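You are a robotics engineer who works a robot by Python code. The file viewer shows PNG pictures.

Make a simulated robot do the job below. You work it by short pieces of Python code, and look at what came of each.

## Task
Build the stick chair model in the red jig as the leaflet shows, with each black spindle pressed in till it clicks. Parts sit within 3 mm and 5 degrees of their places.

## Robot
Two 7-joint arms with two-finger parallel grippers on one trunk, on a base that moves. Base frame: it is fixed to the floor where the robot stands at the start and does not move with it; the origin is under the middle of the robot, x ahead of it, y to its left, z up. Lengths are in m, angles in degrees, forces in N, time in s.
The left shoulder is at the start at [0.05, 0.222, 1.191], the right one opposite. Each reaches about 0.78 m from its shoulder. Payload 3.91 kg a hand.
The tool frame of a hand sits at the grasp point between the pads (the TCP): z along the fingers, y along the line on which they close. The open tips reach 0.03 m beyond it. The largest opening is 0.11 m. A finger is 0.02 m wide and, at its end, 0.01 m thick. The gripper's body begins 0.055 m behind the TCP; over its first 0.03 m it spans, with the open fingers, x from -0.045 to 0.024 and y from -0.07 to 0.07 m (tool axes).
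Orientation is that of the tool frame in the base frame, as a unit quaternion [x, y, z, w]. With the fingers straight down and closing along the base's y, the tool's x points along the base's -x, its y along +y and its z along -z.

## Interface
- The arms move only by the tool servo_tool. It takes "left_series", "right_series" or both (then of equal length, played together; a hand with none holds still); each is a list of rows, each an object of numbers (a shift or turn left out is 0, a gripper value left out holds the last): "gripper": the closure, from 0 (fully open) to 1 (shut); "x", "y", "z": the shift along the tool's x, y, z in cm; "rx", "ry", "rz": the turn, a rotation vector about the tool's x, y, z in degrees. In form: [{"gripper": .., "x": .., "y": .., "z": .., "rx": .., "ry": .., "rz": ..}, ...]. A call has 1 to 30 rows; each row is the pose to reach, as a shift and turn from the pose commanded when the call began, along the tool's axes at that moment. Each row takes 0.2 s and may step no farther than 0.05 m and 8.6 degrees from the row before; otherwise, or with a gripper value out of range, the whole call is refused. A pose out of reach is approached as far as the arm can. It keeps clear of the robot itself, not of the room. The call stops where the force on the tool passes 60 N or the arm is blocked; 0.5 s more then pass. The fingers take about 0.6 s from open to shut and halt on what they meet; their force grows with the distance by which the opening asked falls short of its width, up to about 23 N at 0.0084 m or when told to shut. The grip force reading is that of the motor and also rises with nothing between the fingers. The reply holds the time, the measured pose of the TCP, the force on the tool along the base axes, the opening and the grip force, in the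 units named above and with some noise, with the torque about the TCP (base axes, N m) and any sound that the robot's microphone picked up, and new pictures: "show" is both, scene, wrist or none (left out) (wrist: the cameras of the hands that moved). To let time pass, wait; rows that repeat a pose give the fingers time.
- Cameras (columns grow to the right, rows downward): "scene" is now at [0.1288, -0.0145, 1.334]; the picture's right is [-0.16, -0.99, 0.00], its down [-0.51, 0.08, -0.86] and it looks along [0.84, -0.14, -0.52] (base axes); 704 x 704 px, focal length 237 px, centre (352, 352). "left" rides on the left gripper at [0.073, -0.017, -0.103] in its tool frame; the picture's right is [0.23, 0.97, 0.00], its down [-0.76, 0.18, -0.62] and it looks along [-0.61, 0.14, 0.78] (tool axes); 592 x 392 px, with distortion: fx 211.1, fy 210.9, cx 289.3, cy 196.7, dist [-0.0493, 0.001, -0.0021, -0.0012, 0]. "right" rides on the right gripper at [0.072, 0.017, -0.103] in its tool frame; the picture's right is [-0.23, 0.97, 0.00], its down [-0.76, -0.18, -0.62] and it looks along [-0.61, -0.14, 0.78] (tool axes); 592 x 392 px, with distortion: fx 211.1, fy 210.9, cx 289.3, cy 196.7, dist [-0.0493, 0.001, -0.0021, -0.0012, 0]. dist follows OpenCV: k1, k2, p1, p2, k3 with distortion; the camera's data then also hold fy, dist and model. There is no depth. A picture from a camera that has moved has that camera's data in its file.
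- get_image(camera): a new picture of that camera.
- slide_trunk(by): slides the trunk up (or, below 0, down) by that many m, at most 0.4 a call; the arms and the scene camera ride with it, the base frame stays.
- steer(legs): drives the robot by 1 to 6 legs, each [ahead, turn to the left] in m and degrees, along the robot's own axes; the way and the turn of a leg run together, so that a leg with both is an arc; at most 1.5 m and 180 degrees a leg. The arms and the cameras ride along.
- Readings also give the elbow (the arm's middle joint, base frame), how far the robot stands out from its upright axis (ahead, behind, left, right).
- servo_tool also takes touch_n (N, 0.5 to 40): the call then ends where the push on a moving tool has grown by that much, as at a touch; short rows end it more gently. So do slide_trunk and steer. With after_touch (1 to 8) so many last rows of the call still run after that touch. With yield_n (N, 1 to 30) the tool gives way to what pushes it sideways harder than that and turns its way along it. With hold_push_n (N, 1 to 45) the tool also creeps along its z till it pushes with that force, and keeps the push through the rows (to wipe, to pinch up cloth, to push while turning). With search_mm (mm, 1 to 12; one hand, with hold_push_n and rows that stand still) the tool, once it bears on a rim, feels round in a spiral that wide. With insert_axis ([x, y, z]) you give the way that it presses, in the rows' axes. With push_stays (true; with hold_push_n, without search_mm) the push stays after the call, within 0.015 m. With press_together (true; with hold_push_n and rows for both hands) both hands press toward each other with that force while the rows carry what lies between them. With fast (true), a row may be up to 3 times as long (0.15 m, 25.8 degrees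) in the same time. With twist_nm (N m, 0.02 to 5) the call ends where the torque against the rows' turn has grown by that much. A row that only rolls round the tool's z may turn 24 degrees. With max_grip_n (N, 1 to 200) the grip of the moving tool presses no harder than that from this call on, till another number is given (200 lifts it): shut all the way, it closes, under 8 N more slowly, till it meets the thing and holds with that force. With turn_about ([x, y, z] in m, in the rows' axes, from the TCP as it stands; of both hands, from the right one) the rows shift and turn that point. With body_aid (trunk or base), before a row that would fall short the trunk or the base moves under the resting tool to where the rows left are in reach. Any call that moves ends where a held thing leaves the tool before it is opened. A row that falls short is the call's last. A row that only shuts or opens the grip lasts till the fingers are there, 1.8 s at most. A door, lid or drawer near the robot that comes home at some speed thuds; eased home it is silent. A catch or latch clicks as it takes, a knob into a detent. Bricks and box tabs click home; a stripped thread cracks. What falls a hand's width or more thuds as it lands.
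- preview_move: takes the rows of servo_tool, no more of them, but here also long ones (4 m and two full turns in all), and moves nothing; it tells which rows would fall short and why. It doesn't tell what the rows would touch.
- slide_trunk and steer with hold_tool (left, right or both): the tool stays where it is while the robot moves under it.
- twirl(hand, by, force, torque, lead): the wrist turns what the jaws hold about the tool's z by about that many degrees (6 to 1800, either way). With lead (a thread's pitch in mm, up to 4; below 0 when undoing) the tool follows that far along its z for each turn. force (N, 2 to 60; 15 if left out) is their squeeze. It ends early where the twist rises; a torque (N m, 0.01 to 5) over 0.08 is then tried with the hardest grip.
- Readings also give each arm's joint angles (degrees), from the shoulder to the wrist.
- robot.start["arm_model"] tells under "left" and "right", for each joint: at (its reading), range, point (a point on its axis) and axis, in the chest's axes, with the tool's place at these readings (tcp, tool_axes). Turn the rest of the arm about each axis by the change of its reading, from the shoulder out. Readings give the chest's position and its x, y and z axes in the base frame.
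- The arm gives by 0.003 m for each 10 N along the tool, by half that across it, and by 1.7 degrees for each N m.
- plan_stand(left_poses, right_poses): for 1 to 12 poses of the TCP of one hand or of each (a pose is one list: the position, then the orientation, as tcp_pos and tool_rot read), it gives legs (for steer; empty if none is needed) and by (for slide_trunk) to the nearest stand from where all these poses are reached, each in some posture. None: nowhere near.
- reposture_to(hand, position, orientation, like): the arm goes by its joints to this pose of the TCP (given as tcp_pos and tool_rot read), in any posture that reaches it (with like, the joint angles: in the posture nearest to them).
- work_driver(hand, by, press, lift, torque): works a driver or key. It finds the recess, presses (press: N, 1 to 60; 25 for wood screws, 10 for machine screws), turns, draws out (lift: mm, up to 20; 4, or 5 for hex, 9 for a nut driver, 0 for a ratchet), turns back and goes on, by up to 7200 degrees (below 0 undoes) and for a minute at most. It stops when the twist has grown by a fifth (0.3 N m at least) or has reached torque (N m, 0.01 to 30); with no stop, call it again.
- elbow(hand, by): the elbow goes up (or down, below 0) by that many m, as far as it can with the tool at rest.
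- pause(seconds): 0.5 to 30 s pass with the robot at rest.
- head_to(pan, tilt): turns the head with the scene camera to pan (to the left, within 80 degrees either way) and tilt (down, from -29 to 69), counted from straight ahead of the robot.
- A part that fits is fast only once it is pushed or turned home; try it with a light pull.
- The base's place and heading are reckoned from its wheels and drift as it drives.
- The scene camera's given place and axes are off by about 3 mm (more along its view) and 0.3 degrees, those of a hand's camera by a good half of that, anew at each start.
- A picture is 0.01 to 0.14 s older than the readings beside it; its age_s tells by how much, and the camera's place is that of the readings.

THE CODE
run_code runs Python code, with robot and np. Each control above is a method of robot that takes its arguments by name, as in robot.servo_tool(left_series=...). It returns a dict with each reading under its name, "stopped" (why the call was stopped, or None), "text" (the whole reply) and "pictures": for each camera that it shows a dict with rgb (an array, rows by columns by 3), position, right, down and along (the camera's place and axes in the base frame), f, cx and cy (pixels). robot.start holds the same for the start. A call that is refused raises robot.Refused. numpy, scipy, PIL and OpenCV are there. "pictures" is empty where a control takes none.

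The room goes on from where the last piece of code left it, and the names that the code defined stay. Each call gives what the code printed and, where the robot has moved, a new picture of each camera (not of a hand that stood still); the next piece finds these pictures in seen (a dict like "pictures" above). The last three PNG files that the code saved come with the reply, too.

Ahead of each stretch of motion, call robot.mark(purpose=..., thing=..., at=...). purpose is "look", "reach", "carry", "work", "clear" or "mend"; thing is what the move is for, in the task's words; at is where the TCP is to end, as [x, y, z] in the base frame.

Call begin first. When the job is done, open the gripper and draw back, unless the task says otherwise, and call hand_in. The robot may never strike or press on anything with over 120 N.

Request:
begin()

```text
The code runs in /workdir/runs/start0.
time_s: 0.0
left_tcp_pos: [0.418, 0.1467, 1.1906]
left_tool_rot: [-0.001, 1.0, 0.0, 0.0]
left_ft_force: [0.3, 0.7, 0.0]
left_moment: [-0.01, 0.01, -0.01]
left_finger_gap: 0.1102
left_grip_force: 0.0
left_joint angles: [127.4, 35.8, -103.4, 96.3, -59.4, 96.0, -121.3]
left_elbow: [0.2504, 0.3823, 1.3402]
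right_tcp_pos: [0.3815, -0.1297, 1.0876]
right_tool_rot: [0.0, 1.0, 0.001, -0.001]
right_ft_force: [0.9, 0.0, -0.6]
right_moment: [0.0, -0.01, -0.02]
right_finger_gap: 0.1098
right_grip_force: 0.1
right_joint angles: [95.3, 39.5, -78.9, 113.2, -80.4, 101.6, -104.9]
right_elbow: [0.288, -0.3959, 1.2166]
trunk travel left (down, up): [-0.433, 0.05]
robot x, y, heading: [-0.0009, -0.0002, 0.1]
stands out: [0.464, 0.293, 0.448, 0.46]
chest position: [-0.001, -0.0004, 1.1913]
chest axes: [[1.0, 0.0, 0.0], [0.0, 1.0, 0.0], [0.0, 0.0, 1.0]]
head pan, tilt: [-9.3, 31.2]
at 0 s; pictures: scene, right, left
```

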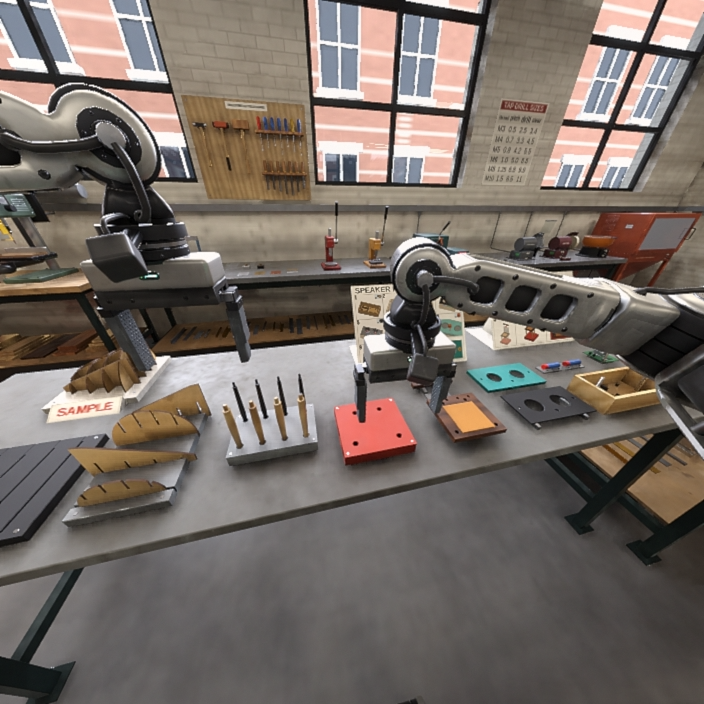

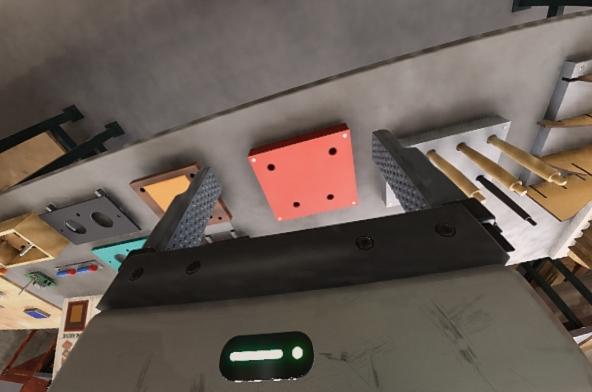

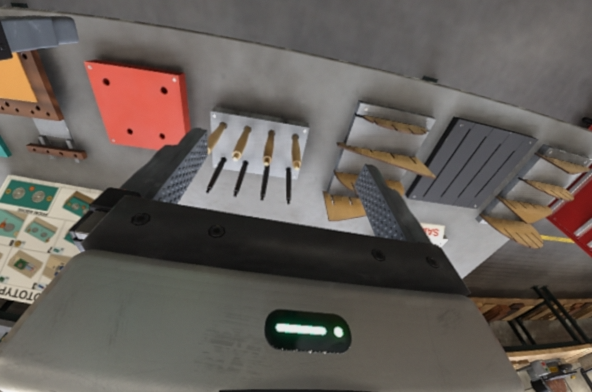

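```python
from PIL import Image
import cv2, json
S=robot.start
print(S.keys())
for k,v in S['pictures'].items():
    print(k,{a:(b if a!='rgb' else b.shape) for a,b in v.items()})
print(json.dumps(S['arm_model'],default=str))
def crop(p,box,s,name):
    rgb=p['rgb'] if isinstance(p,dict) else p
    im=Image.fromarray(rgb).crop(box)
    im=im.resize((int(im.width*s),int(im.height*s)),Image.LANCZOS); im.save(name)
crop(S['pictures']['scene'],(200,260,620,500),3.5,'a.png')
crop(S['pictures']['right'],(0,100,592,392),2.5,'b.png')
crop(S['pictures']['left'],(0,0,340,320),4,'c.png')
```

```text
dict_keys(['stopped', 'text', 'time_s', 'left_tcp_pos', 'left_tool_rot', 'left_ft_force', 'left_moment', 'left_finger_gap', 'left_grip_force', 'left_joint angles', 'left_elbow', 'right_tcp_pos', 'right_tool_rot', 'right_ft_force', 'right_moment', 'right_finger_gap', 'right_grip_force', 'right_joint angles', 'right_elbow', 'trunk travel left (down, up)', 'robot x, y, heading', 'stands out', 'chest position', 'chest axes', 'head pan, tilt', 'pictures', 'arm_model'])
scene {'position': array([ 0.1288, -0.0145,  1.334 ]), 'right': array([-0.1613, -0.9869,  0.    ]), 'down': array([-0.5108,  0.0835, -0.8556]), 'along': array([ 0.8444, -0.138 , -0.5176]), 'f': 236.7, 'cx': 352.0, 'cy': 352.0, 'age_s': 0.051, 'rgb': (704, 704, 3)}
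right {'position': array([ 0.3111, -0.1125,  1.1913]), 'right': array([ 0.2264,  0.974 , -0.001 ]), 'down': array([ 0.7618, -0.1764,  0.6233]), 'along': array([ 0.6069, -0.1418, -0.782 ]), 'f': 211.1, 'cx': 289.3, 'cy': 196.7, 'fy': 210.9, 'dist': array([-0.0493,  0.001 , -0.0021, -0.0012,  0.    ]), 'model': 'radial', 'age_s': 0.041, 'rgb': (392, 592, 3)}
left {'position': array([0.3435, 0.1287, 1.294 ]), 'right': array([-0.2288,  0.9735,  0.0014]), 'down': array([0.7605, 0.1777, 0.6246]), 'along': array([ 0.6077,  0.144 , -0.781 ]), 'f': 211.1, 'cx': 289.3, 'cy': 196.7, 'fy': 210.9, 'dist': array([-0.0493,  0.001 , -0.0021, -0.0012,  0.    ]), 'model': 'radial', 'age_s': 0.04, 'rgb': (392, 592, 3)}
{"left": {"at": [127.38, 35.82, -103.41, 96.34, -59.36, 96.03, -121.32], "range": [[-66.0, 170.0], [-23.0, 147.0], [-147.0, 147.0], [2.0, 144.0], [-164.0, 164.0], [-115.0, 115.0], [-172.0, 172.0]], "point": [[0.05, 0.1578, 0.0], [0.05, 0.2222, 0.0], [0.1075, 0.2745, 0.0439], [0.2536, 0.3806, 0.1497], [0.3155, 0.3123, 0.1696], [0.417, 0.1462, 0.1904], [0.4171, 0.1461, 0.1354]], "axis": [[0.0, -1.0, 0.0], [-0.6071, 0.0, 0.7946], [-0.6443, -0.5853, -0.4923], [0.4827, 0.1881, -0.8554], [-0.5184, 0.8485, -0.106], [0.8533, 0.5214, 0.0003], [-0.0008, 0.0006, 1.0]], "slides": [false, false, false, false, false, false, false], "tcp": [0.4172, 0.146, 0.0004], "tool_axes": [[-1.0, -0.0019, -0.0008], [-0.0019, 1.0, -0.0006], [0.0008, -0.0006, -1.0]]}, "right": {"at": [95.27, 39.53, -78.92, 113.24, -80.4, 101.59, -104.91], "range": [[-66.0, 170.0], [-23.0, 147.0], [-147.0, 147.0], [2.0, 144.0], [-164.0, 164.0], [-115.0, 115.0], [-172.0, 172.0]], "point": [[0.05, -0.1578, 0.0], [0.05, -0.2222, 0.0], [0.1186, -0.2791, 0.0063], [0.2906, -0.3965, 0.0261], [0.3328, -0.315, 0.0478], [0.3822, -0.1296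, 0.0871], [0.3822, -0.1296, 0.0321]], "axis": [[0.0, -1.0, 0.0], [0.0919, 0.0, -0.9958], [0.768, -0.6365, 0.0709], [-0.212, -0.1483, 0.966], [0.2522, 0.9466, 0.2007], [-0.9663, 0.2574, 0.0001], [-0.0001, -0.0002, -1.0]], "slides": [false, false, false, false, false, false, false], "tcp": [0.3821, -0.1297, -0.1029], "tool_axes": [[-1.0, 0.0002, 0.0001], [0.0002, 1.0, -0.0002], [-0.0001, -0.0002, -1.0]]}}
at 0 s; pictures: a.png, b.png, c.png
```

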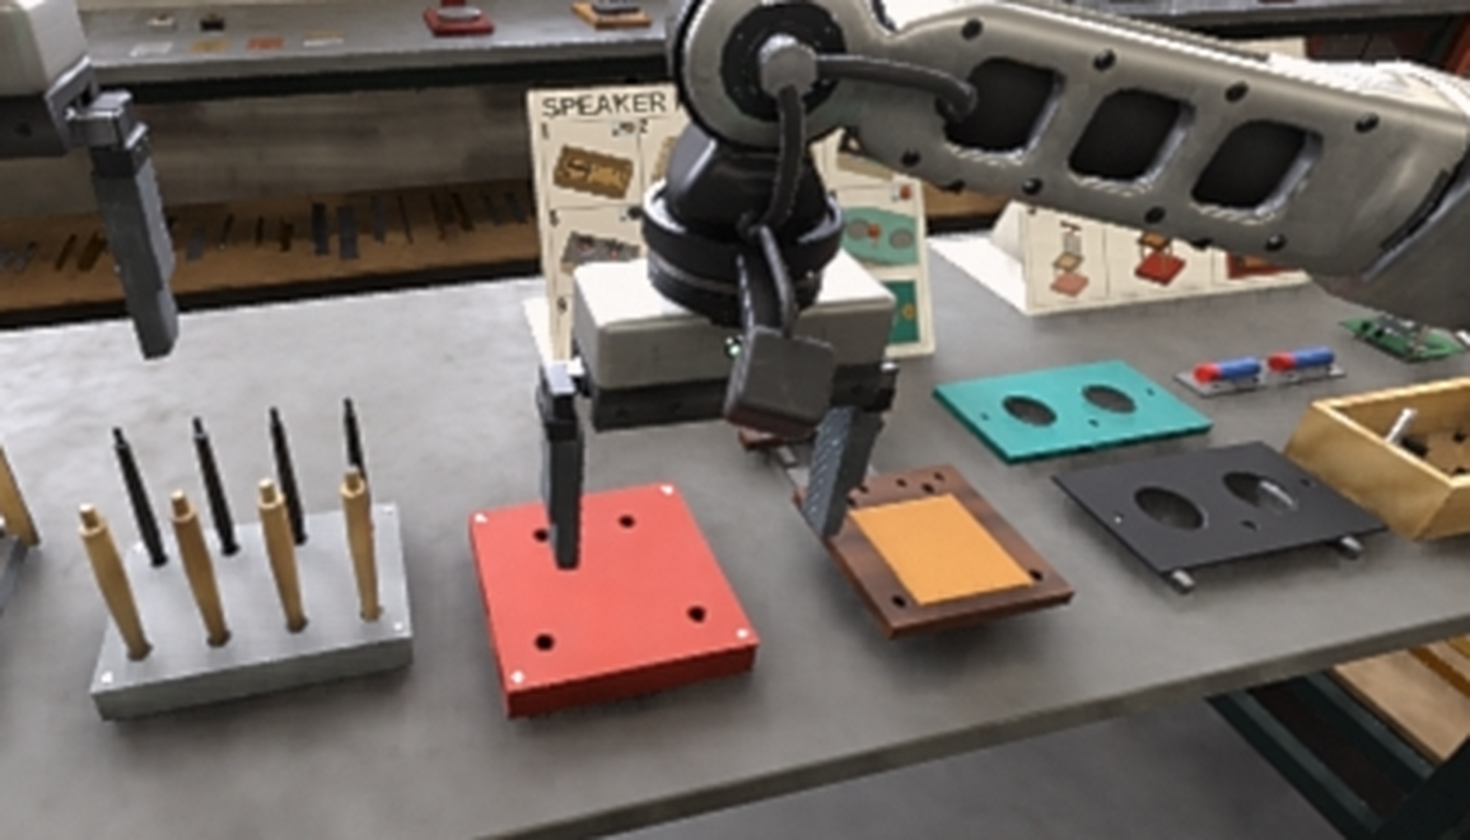

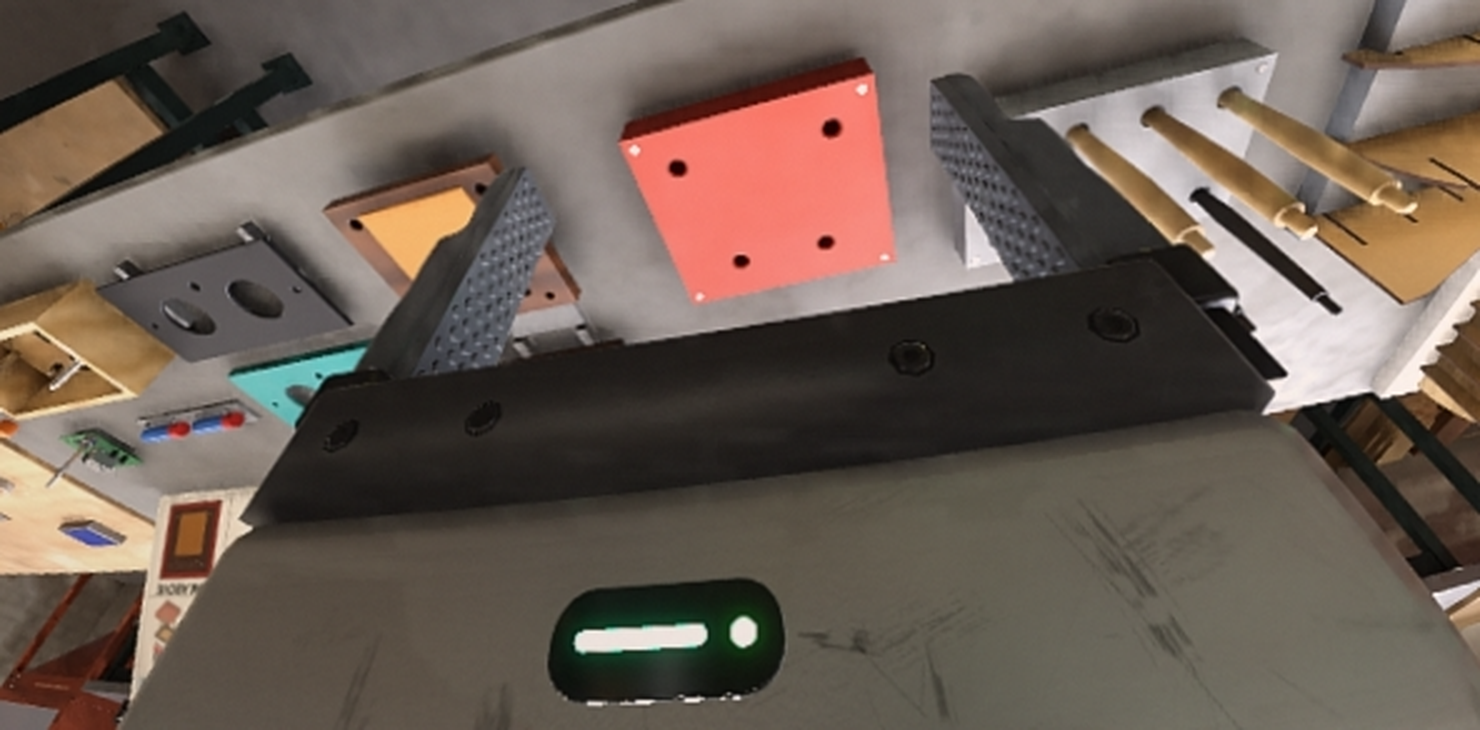

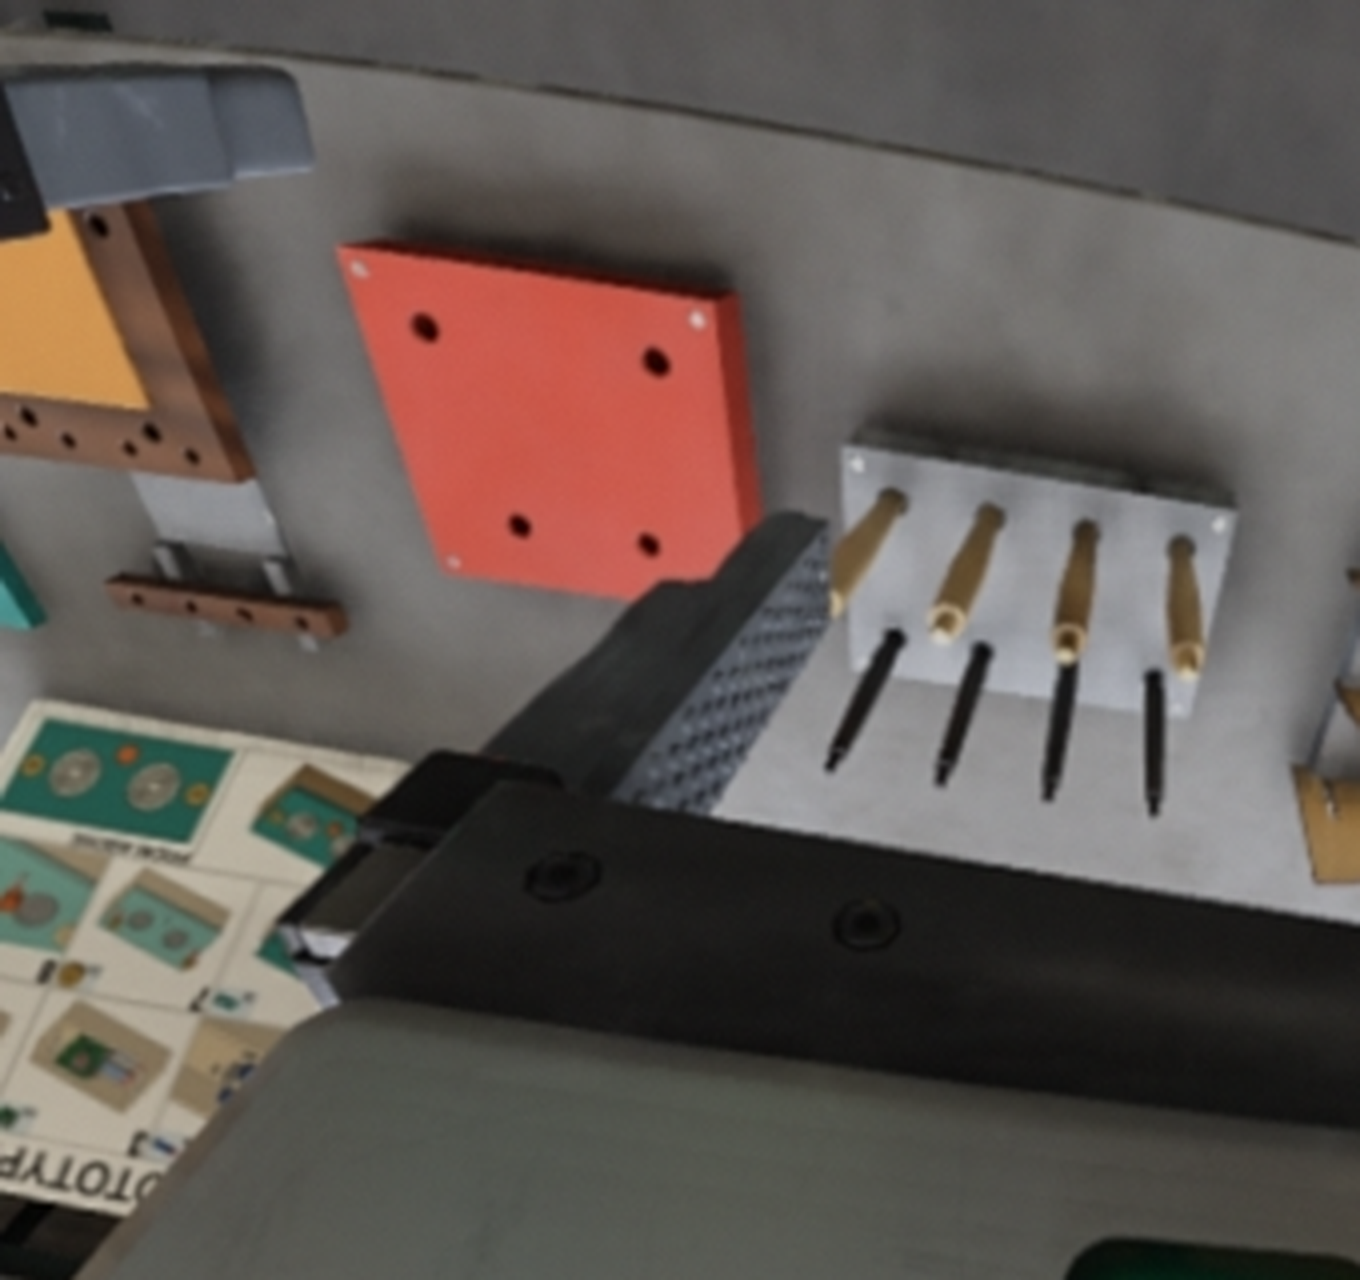

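```python
from scipy.spatial.transform import Rotation as Rot
from scipy.optimize import least_squares
np.set_printoptions(precision=4,suppress=True,linewidth=160)
def KD(p):
    K=np.array([[p['f'],0,p['cx']],[0,p.get('fy',p['f']),p['cy']],[0,0,1.]])
    return K,np.array(p.get('dist',np.zeros(5)),float)
def camR(p):
    M=np.array([p['right'],p['down'],p['along']],float).T
    u,s,vt=np.linalg.svd(M); return u@vt
def ray(p,uv):
    K,D=KD(p)
    n=cv2.undistortPointsIter(np.array([[uv]],float),K,D,None,None,(3,100,1e-9))[0,0]
    d=camR(p)@np.array([n[0],n[1],1]); return np.array(p['position'],float),d/np.linalg.norm(d)
def proj(p,X):
    K,D=KD(p); X=np.atleast_2d(np.array(X,float))
    c=(X-np.array(p['position']))@camR(p)
    return cv2.projectPoints(c,np.zeros(3),np.zeros(3),K,D)[0][:,0]
def onz(p,uv,z):
    o,d=ray(p,uv); return o+d*(z-o[2])/d[2]
def tri(obs):
    A=np.zeros((3,3));b=np.zeros(3)
    for p,uv in obs:
        o,d=ray(p,uv);M=np.eye(3)-np.outer(d,d);A+=M;b+=M@o
    X=np.linalg.solve(A,b)
    return X,[np.round(proj(p,X)[0]-uv,1) for p,uv in obs]
P0=S['pictures']; sc,ri,le=P0['scene'],P0['right'],P0['left']
A=lambda x,y:(200+x/3.5-.5,260+y/3.5-.5)
B=lambda x,y:(x/2.5-.5,100+y/2.5-.5)
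C=lambda x,y:(x/4-.5,y/4-.5)
for n,a,b,c in [('nearL',(544,642),(832,128),(656,361)),('nearR',(697,613),(678,168),(425,327)),('farL',(541,535),(826,242),(649,544)),('farR',(627,521),(741,261),(519,526)),
 ('legtop0',(88,508),(1410,207),(1187,670)),('legtop1',(178,494),(1311,230),(1067,655)),('legbase0',(140,652),(1228,97),(1182,547)),('sptop0',(118,430),(1337,311),(1154,813)),('spbase0',(160,562),(1200,193),(1155,677))]:
    print(n,tri([(sc,A(*a)),(ri,B(*b)),(le,C(*c))]))
```

```text
nearL (array([ 0.4784, -0.0786,  0.8746]), [array([0.1, 0.4]), array([ 0.4, -0.4]), array([-0.5,  0.7])])
nearR (array([ 0.4848, -0.1853,  0.8742]), [array([0.1, 0.4]), array([ 0.5, -0.4]), array([-0.6,  0.7])])
farL (array([ 0.5727, -0.0929,  0.8746]), [array([0.1, 0.3]), array([ 0.4, -0.4]), array([-0.4,  0.6])])
farR (array([ 0.5771, -0.1606,  0.8742]), [array([0.1, 0.2]), array([ 0.3, -0.4]), array([-0.4,  0.5])])
legtop0 (array([0.5098, 0.1783, 1.0035]), [array([-0.5,  0.3]), array([ 0.2, -0.7]), array([-0.8,  0.7])])
legtop1 (array([0.5141, 0.1309, 1.0027]), [array([-0.5,  0.4]), array([ 0.1, -0.3]), array([-0.7,  0.5])])
legbase0 (array([0.5114, 0.18  , 0.8765]), [array([-0.1,  0.5]), array([ 0.5, -0.3]), array([-0.5,  0.6])])
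sptop0 (array([0.5893, 0.1834, 0.998 ]), [array([-0.4,  0. ]), array([-0.1, -0.5]), array([-0.5,  0.4])])
spbase0 (array([0.5893, 0.1841, 0.877 ]), [array([-0.2,  0.2]), array([ 0., -0.]), array([-0.2,  0.1])])
at 0 s; pictures: none, as the robot has not moved
```

```python
for n,a in [('jig foot',(510,716)),('leaf BL',(1028,313)),('leaf BR',(1310,280)),('spk BR',(935,352)),('spk BL',(560,390)),('edge',(800,770)),('edge2',(1400,620))]:
    print(n,onz(sc,A(*a),0.85))
print('seat nearL hole',tri([(sc,A(899,601)),(ri,B(481,188)),(le,C(98,226))]))
print('seat nearR hole',tri([(sc,A(1036,575)),(ri,B(356,224))]))
print('seat nearR corner',tri([(sc,A(1072,592)),(ri,B(325,212))]))
print('rail L',tri([(sc,A(742,437)),(le,C(335,622))]))
print('jig foot',tri([(sc,A(510,716)),(ri,B(866,58)),(le,C(740,293))]))
crop(sc,(450,250,620,380),8,'a.png')
crop(np.ascontiguousarray(ri['rgb'][::-1,::-1]),(470,0,560,110),10,'b.png')
```

```text
jig foot [ 0.4473 -0.0513  0.85  ]
leaf BL [ 0.8501 -0.71    0.85  ]
leaf BR [ 0.8667 -1.1078  0.85  ]
spk BR [ 0.7917 -0.5573  0.85  ]
spk BL [ 0.7882 -0.1488  0.85  ]
edge [ 0.3847 -0.2174  0.85  ]
edge2 [ 0.4186 -0.6845  0.85  ]
seat nearL hole (array([ 0.4629, -0.3183,  0.8866]), [array([0.4, 0.4]), array([ 1. , -0.2]), array([-0.8,  0.3])])
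seat nearR hole (array([ 0.4653, -0.4192,  0.8933]), [array([ 0.3, -0.4]), array([ 0.4, -0.5])])
seat nearR corner (array([ 0.4528, -0.4392,  0.8881]), [array([ 0.5, -0.7]), array([ 0.8, -0.9])])
rail L (array([ 0.664 , -0.2874,  0.8699]), [array([-0.1,  0.4]), array([-0.4,  0.3])])
jig foot (array([ 0.4472, -0.0497,  0.8482]), [array([-0.7,  0.6]), array([-0.2, -0.2]), array([-0.9,  0.5])])
at 0 s; pictures: a.png, b.png
```

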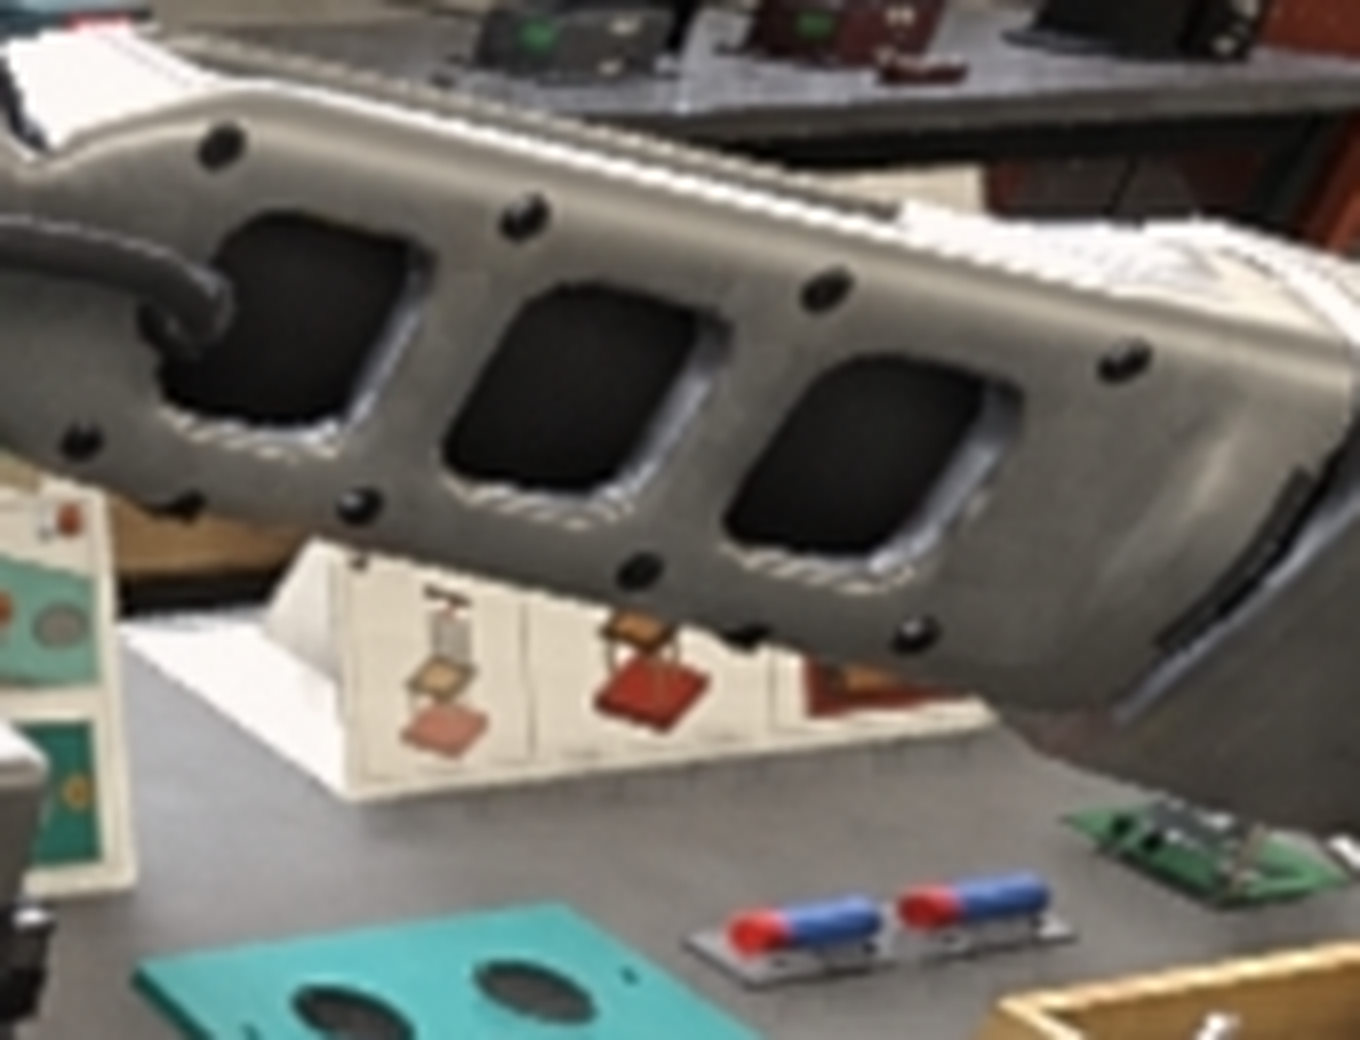

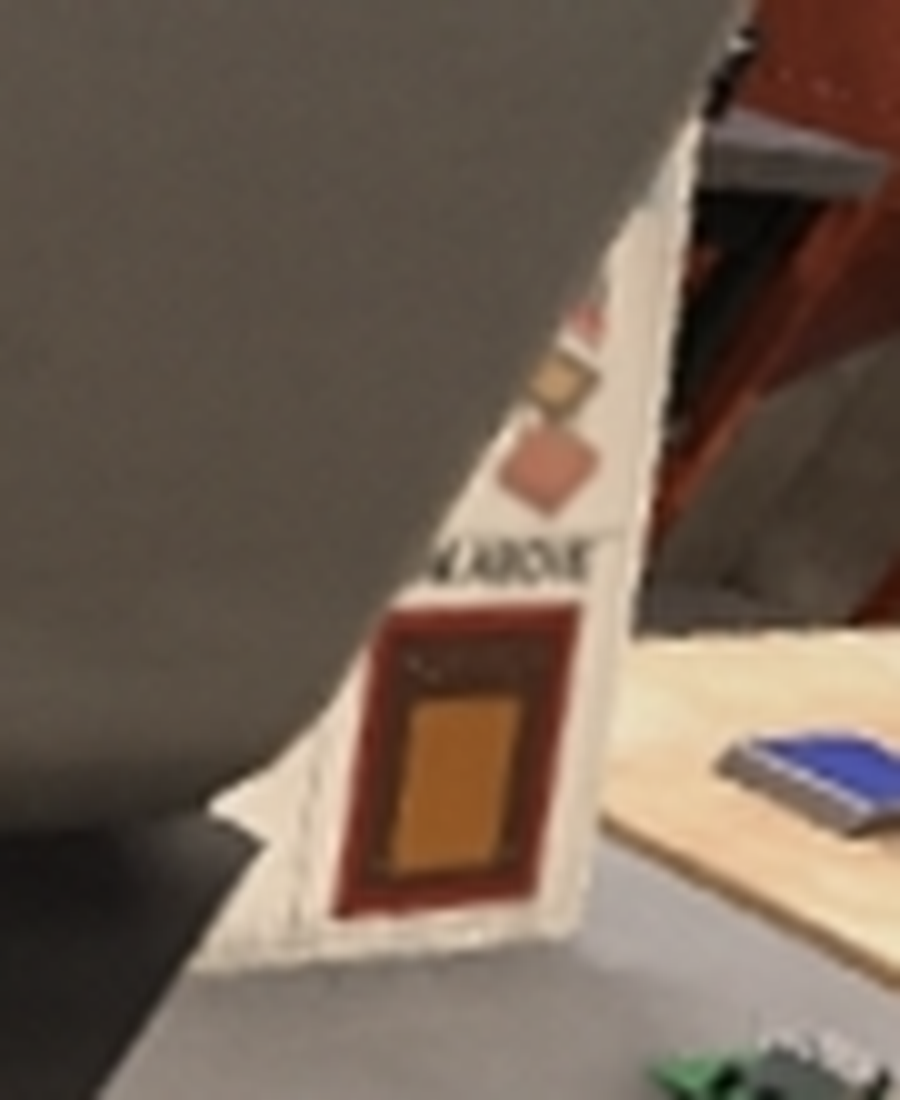

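```python
g=robot.get_image(camera='scene'); print(g.keys()); print(g['text'])
from scipy.spatial.transform import Slerp
last=dict(S)
CMD={h:(np.array(S[h+'_tcp_pos']),Rot.from_quat(S[h+'_tool_rot'])) for h in('left','right')}
def meas(h,r=None):
    r=r or last; return np.array(r[h+'_tcp_pos']),Rot.from_quat(r[h+'_tool_rot'])
def torows(h,poses,base=None):
    p0,R0=base or CMD[h]; rows=[]
    for p,R,g in poses:
        d=R0.inv().apply(np.array(p)-p0)*100; rv=np.degrees((R0.inv()*R).as_rotvec())
        row=dict(x=float(d[0]),y=float(d[1]),z=float(d[2]),rx=float(rv[0]),ry=float(rv[1]),rz=float(rv[2]))
        if g is not None: row['gripper']=float(np.clip(g,0,1))
        rows.append(row)
    return rows
def frame(z,x):
    z=np.array(z,float);z/=np.linalg.norm(z);x=np.array(x,float);x-=z*(x@z);x/=np.linalg.norm(x)
    return Rot.from_matrix(np.array([x,np.cross(z,x),z]).T)
DOWN=Rot.from_quat([0,1,0,0])
Rz=lambda a:Rot.from_euler('z',a,degrees=True)
Ry=lambda a:Rot.from_euler('y',a,degrees=True)
CAMT={}
for h in('left','right'):
    p,R=meas(h,S); c=P0[h]
    CAMT[h]=(R.inv().apply(c['position']-p),R.inv().as_matrix()@camR(c)); print(h,CAMT[h])
def vcam(h,p,R):
    c=dict(P0[h]); t,M=CAMT[h]; M=R.as_matrix()@M
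    c.update(position=np.array(p)+R.apply(t),right=M[:,0],down=M[:,1],along=M[:,2]); return c
leaf=np.array([[.85,-.71,.85],[.87,-1.11,.85],[.97,-1.11,1.13],[.95,-.71,1.13]])
for p,R in [([.58,-.62,1.12],Rz(-35)*Ry(-50)*DOWN),([.6,-.68,1.10],Rz(-30)*Ry(-55)*DOWN)]:
    print(proj(vcam('right',p,R),leaf))
    print(robot.preview_move(right_series=torows('right',[(p,R,None)]))['text'])
```

```text
dict_keys(['stopped', 'text', 'taken', 'pictures'])
taken
left (array([ 0.0745, -0.0179, -0.1034]), array([[ 0.2268, -0.7608, -0.608 ],
       [ 0.9739,  0.1762,  0.1428],
       [-0.0015, -0.6246,  0.781 ]]))
right (array([ 0.0706,  0.0174, -0.1035]), array([[-0.2264, -0.7606, -0.6085],
       [ 0.974 , -0.1752, -0.1434],
       [ 0.0025, -0.6252,  0.7805]]))
[[326.8586  47.5185]
 [227.9768 126.8665]
 [265.6486 207.7231]
 [375.4124 188.0078]]
every row is in reach
[[338.7959  17.9658]
 [212.0911 109.9703]
 [256.2605 200.9092]
 [384.4314 182.3588]]
every row is in reach
at 0 s; pictures: scene
```

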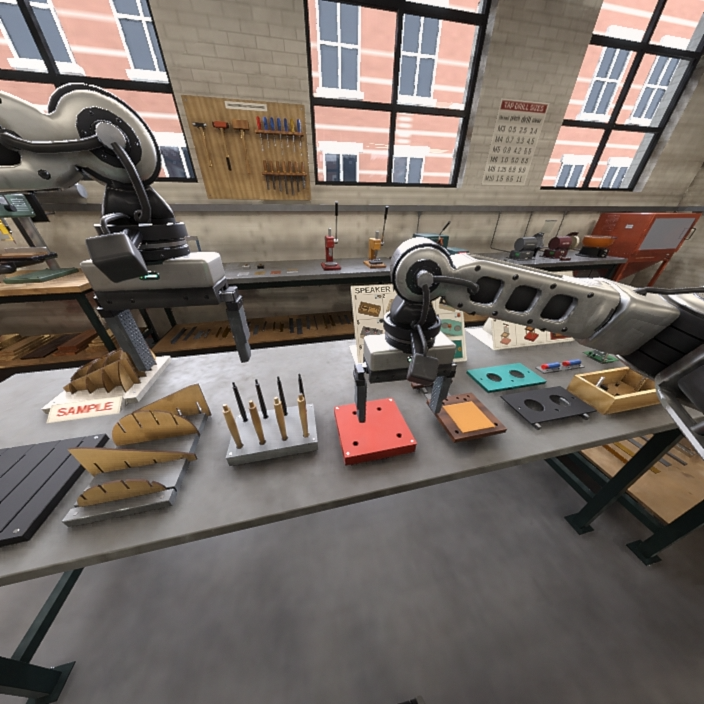

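```python
def path(h,wps,v=0.04,w=7.5,blend=0.03,g0=None,start=None,ease=True,n=None):
    """wps: list of (p,R,g). Corner-blended path, sampled into rows."""
    p0,R0=start or CMD[h]
    Ps=[np.array(p0,float)];Rs=[R0];Gs=[GR[h] if g0 is None else g0]
    for p,R,g in wps:
        Ps.append(np.array(p,float));Rs.append(R if R is not None else Rs[-1]);Gs.append(Gs[-1] if g is None else g)
    T=[0]
    for i in range(len(Ps)-1):
        vv=v[i] if hasattr(v,'__len__') else v
        T.append(T[-1]+max(np.linalg.norm(Ps[i+1]-Ps[i])/vv,np.degrees((Rs[i].inv()*Rs[i+1]).magnitude())/w,1e-3))
    T=np.array(T);sl=Slerp(T,Rot.concatenate(Rs));Ps=np.array(Ps)
    lin=lambda t:np.array([np.interp(t,T,Ps[:,k]) for k in range(3)])
    def pos(t):
        for i in range(1,len(T)-1):
            la=np.linalg.norm(Ps[i]-Ps[i-1])+1e-9;lb=np.linalg.norm(Ps[i+1]-Ps[i])+1e-9
            ta=min(.5,blend/la)*(T[i]-T[i-1]);tb=min(.5,blend/lb)*(T[i+1]-T[i])
            if T[i]-ta<t<T[i]+tb:
                u=(t-T[i]+ta)/(ta+tb);return (1-u)**2*lin(T[i]-ta)+2*u*(1-u)*Ps[i]+u*u*lin(T[i]+tb)
        return lin(t)
    N=n or int(np.ceil(T[-1]+(1 if ease else 0)))
    st=np.ones(N)
    if ease and N>2: st[0]=.5;st[-1]=.5
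    ts=np.minimum(np.cumsum(st)/st.sum()*T[-1],T[-1])
    chg=any(abs(a-Gs[0])>1e-6 for a in Gs)
    return [(pos(t),sl(t),float(np.interp(t,T,Gs)) if chg else None) for t in ts]
GR={'left':0.,'right':0.}
LOG=[]
def brief(r,hs):
    for h in hs:
        p,R=meas(h,r)
        print(h,'t',r['time_s'],'pos',p,'cmd',CMD[h][0],'dR',np.round(np.degrees((R*CMD[h][1].inv()).as_rotvec()),2),'F',r[h+'_ft_force'],'M',r[h+'_moment'],'gap',r[h+'_finger_gap'],'grip',r[h+'_grip_force'])
    ex={k:v for k,v in r.items() if k not in S and k!='pictures'}
    if r['stopped'] or ex: print('  stopped:',r['stopped'],ex)
def play(h,poses,other=None,quiet=False,**kw):
    global last
    a={h+'_series':torows(h,poses)};hs={h:poses}
    if other is not None:
        o='left' if h=='right' else 'right';a[o+'_series']=torows(o,other);hs[o]=other
    r=robot.servo_tool(**a,**kw);last=r;LOG.append(r)
    for k,ps in hs.items():
        if r['stopped'] or any(x in kw for x in('hold_push_n','yield_n')): CMD[k]=meas(k,r)
        else: CMD[k]=(np.array(ps[-1][0]),ps[-1][1])
        gs=[g for _,_,g in ps if g is not None]
        if gs: GR[k]=gs[-1]
    if not quiet: brief(r,hs)
    return r
gap=lambda w:1-w/0.11
pA=np.array([.53,-.37,1.05]);RA=Rz(-10)*Ry(-8)*DOWN
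pB=np.array([.615,-.70,1.06]);RB=Rz(-35)*Ry(-62)*DOWN
print(proj(vcam('right',pB,RB),leaf))
pv=robot.preview_move(right_series=torows('right',path('right',[(pA,RA,None),(pB,RB,None)])))['text'];print(pv)
if 'every row' in pv:
    robot.mark(purpose='look',thing='leaflet',at=pB.tolist())
    r=play('right',path('right',[(pA,RA,None)]),show='both');P1=r['pictures']
    r=play('right',path('right',[(pB,RB,None)]),show='both');P2=r['pictures']
    crop(np.ascontiguousarray(P2['right']['rgb'][::-1,::-1]),(170,150,420,392),5,'a.png')
    crop(P1['right'],(100,0,520,260),3.5,'b.png')
    crop(P2['scene'],(200,260,620,500),3.5,'c.png')
```

```text
[[365.9985  -7.813 ]
 [221.5214  96.7918]
 [270.8473 190.4742]
 [409.2121 181.8881]]
every row is in reach
right t 2.3 pos [ 0.5306 -0.3705  1.0506] cmd [ 0.53 -0.37  1.05] dR [-0.01 -0.17 -0.  ] F [-0.2, -0.1, -0.3] M [-0.05, 0.01, 0.0] gap 0.1098 grip 0.0
  stopped: None {"right joints allow a turn about the tool's z of": [320.0, -20.0]}
right t 5.0 pos [ 0.6151 -0.6995  1.063 ] cmd [ 0.615 -0.7    1.06 ] dR [-0.32 -0.18 -0.06] F [-0.5, 1.1, 0.6] M [0.0, 0.0, 0.01] gap 0.1098 grip 0.0
  stopped: None {"right joints allow a turn about the tool's z of": [360.0, -10.0]}
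at 5 s; pictures: scene, right, a.png, b.png, c.png
```

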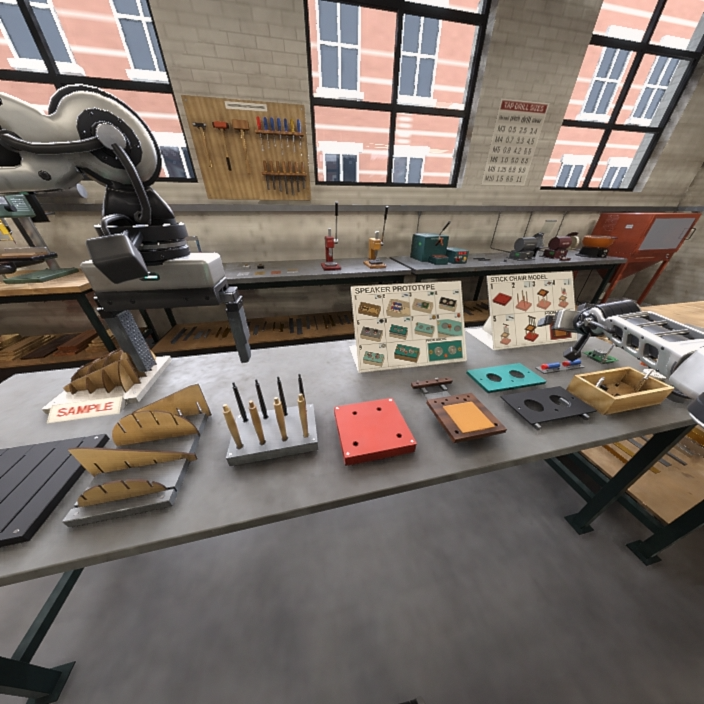

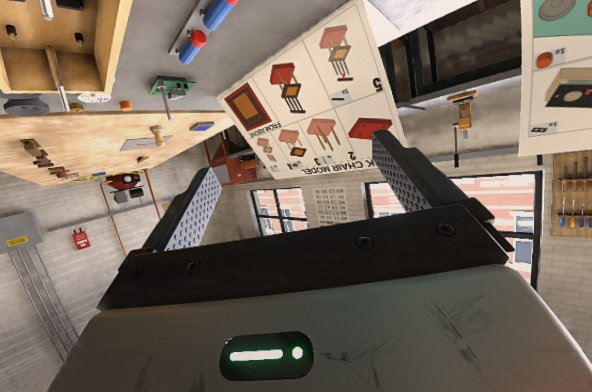

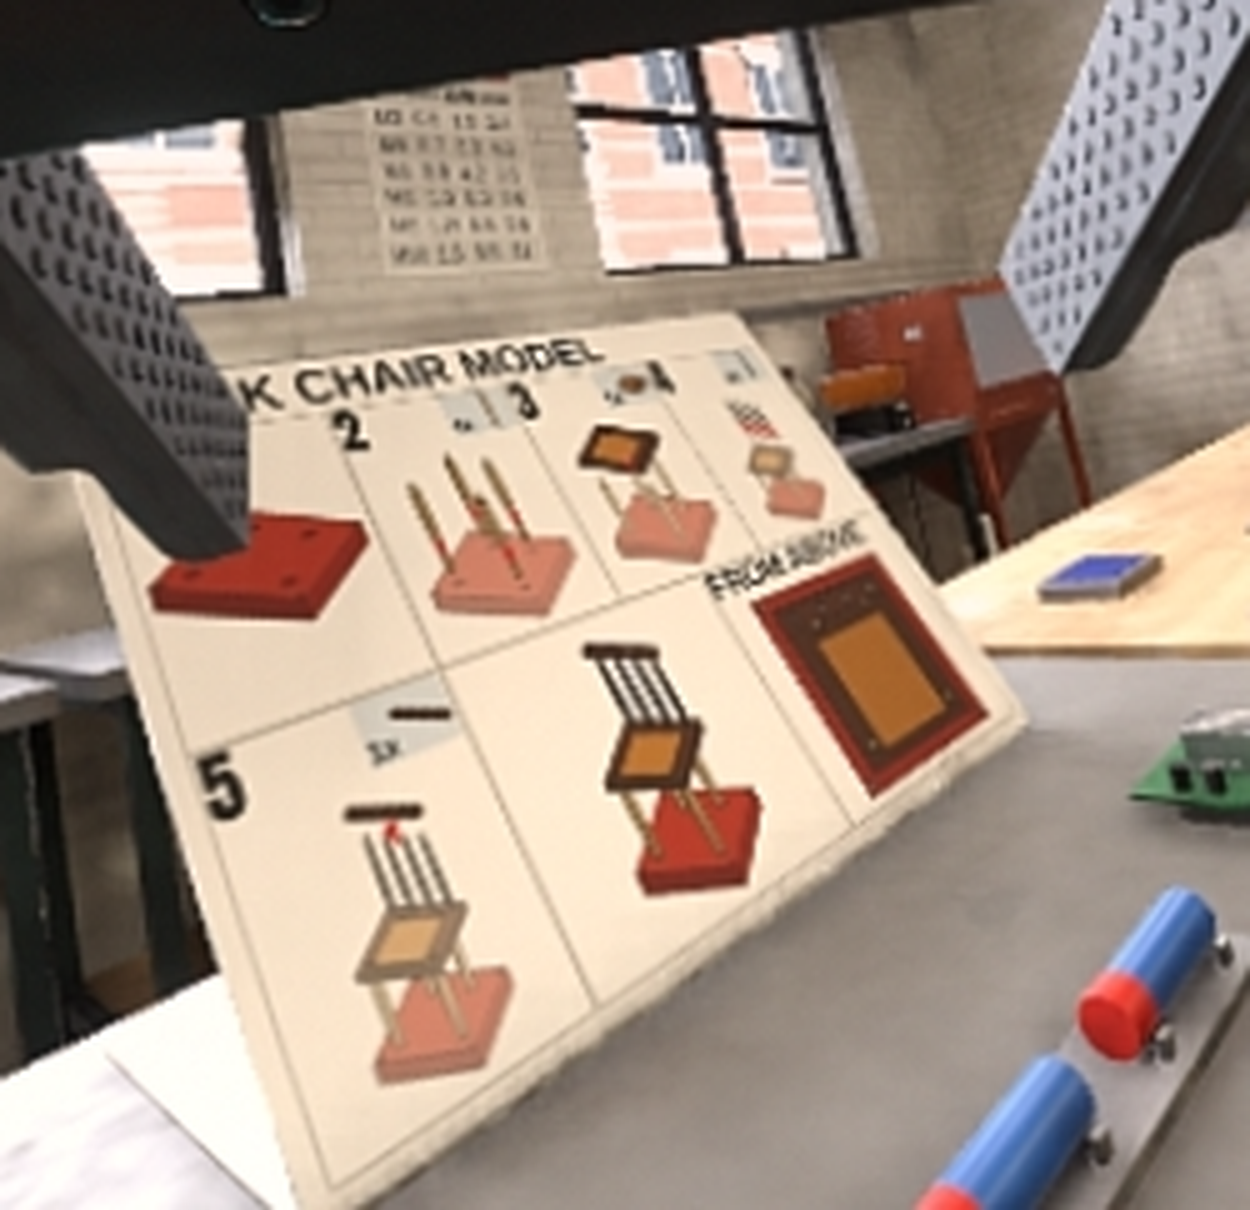

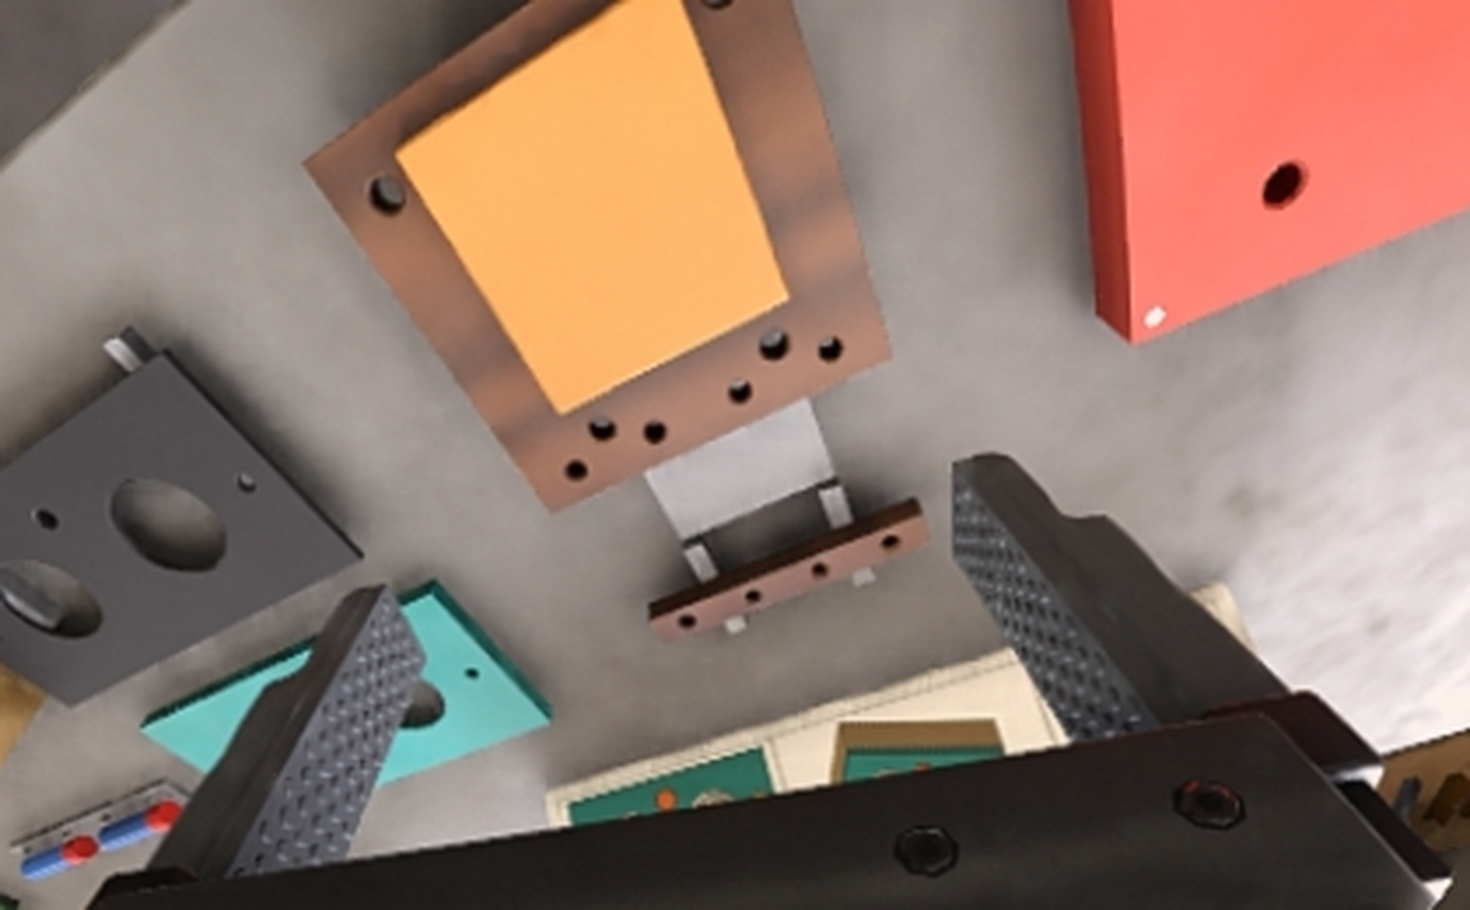

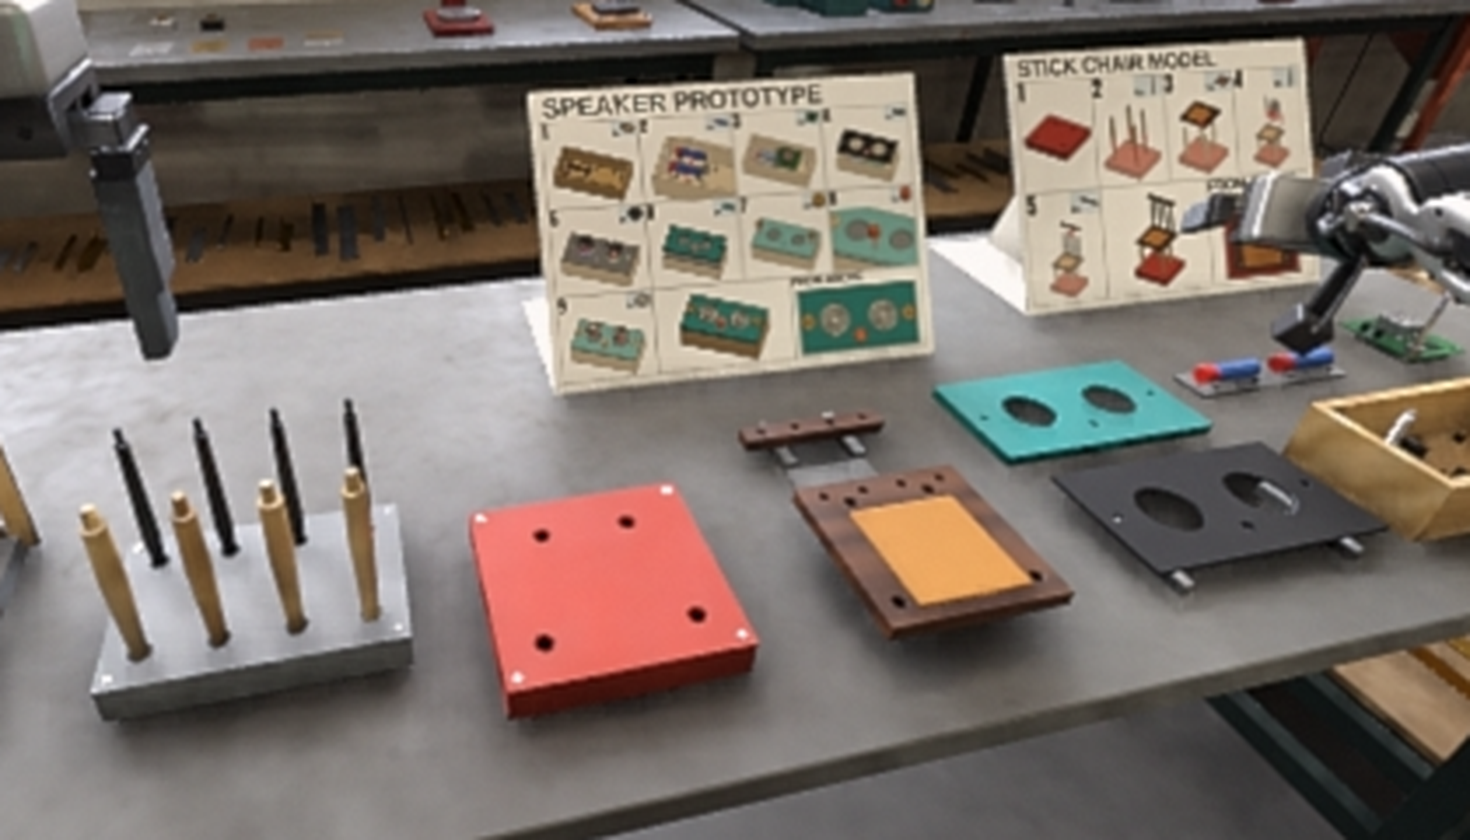

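```python
def grab(cam,n=6):
    ps=[robot.get_image(camera=cam)['pictures'][cam] for _ in range(n)]
    p=dict(ps[0]);p['rgb']=np.mean([q['rgb'] for q in ps],0).round().astype(np.uint8)
    for k in('position','right','down','along'): p[k]=np.mean([q[k] for q in ps],0)
    p['sd']=np.std([q['position'] for q in ps],0)
    return p
Lf=grab('right');sc1=grab('scene');le1=grab('left')
print(Lf['sd'],sc1['sd'],le1['sd'],sc1['position'],le1['position'],sc1['along'],le1['along'])
def ortho(p,o,ex,ey,w,h,res):
    u,v=np.meshgrid(np.arange(int(w/res))*res,np.arange(int(h/res))*res)
    X=np.array(o)+u[...,None]*np.array(ex)+v[...,None]*np.array(ey)
    m=fproj(p,X.reshape(-1,3)).reshape(*u.shape,2).astype(np.float32)
    return cv2.remap(p['rgb'],m[...,0],m[...,1],cv2.INTER_CUBIC)
def fproj(p,X):
    K,D=KD(p);c=(np.atleast_2d(X)-np.array(p['position']))@camR(p)
    x=c[:,0]/c[:,2];y=c[:,1]/c[:,2];r2=x*x+y*y;k=1+D[0]*r2+D[1]*r2*r2
    return np.stack([K[0,0]*(x*k+2*D[2]*x*y+D[3]*(r2+2*x*x))+K[0,2],K[1,1]*(y*k+D[2]*(r2+2*y*y)+2*D[3]*x*y)+K[1,2]],1)
cs=[(591-(170+x/5-.5),391-(150+y/5-.5)) for x,y in[(1029,720),(735,312)]]
BR=onz(Lf,cs[0],.851);TR,_=tri([(Lf,cs[1]),(sc1,A(1303,40))]);BL=onz(sc1,A(1028,313),.851);print(BR,TR,BL)
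ex=(BR-BL);w=np.linalg.norm(ex);ey=BR-TR;hh=np.linalg.norm(ey)
Image.fromarray(ortho(Lf,BL-ey,ex/w,ey/hh,w,hh,.0003)).save('a.png')
crop(sc1,(210,360,330,480),10,'b.png')
crop(sc1,(400,365,520,455),11,'c.png')
```

```text
[0. 0. 0.] [0. 0. 0.] [0. 0. 0.] [ 0.1288 -0.0145  1.3347] [0.3435 0.1288 1.294 ] [ 0.8444 -0.138  -0.5177] [ 0.6078  0.144  -0.781 ]
[ 0.8553 -1.1153  0.851 ] [ 1.031  -1.1425  1.1021] [ 0.8495 -0.7095  0.851 ]
at 5 s; pictures: a.png, b.png, c.png
```

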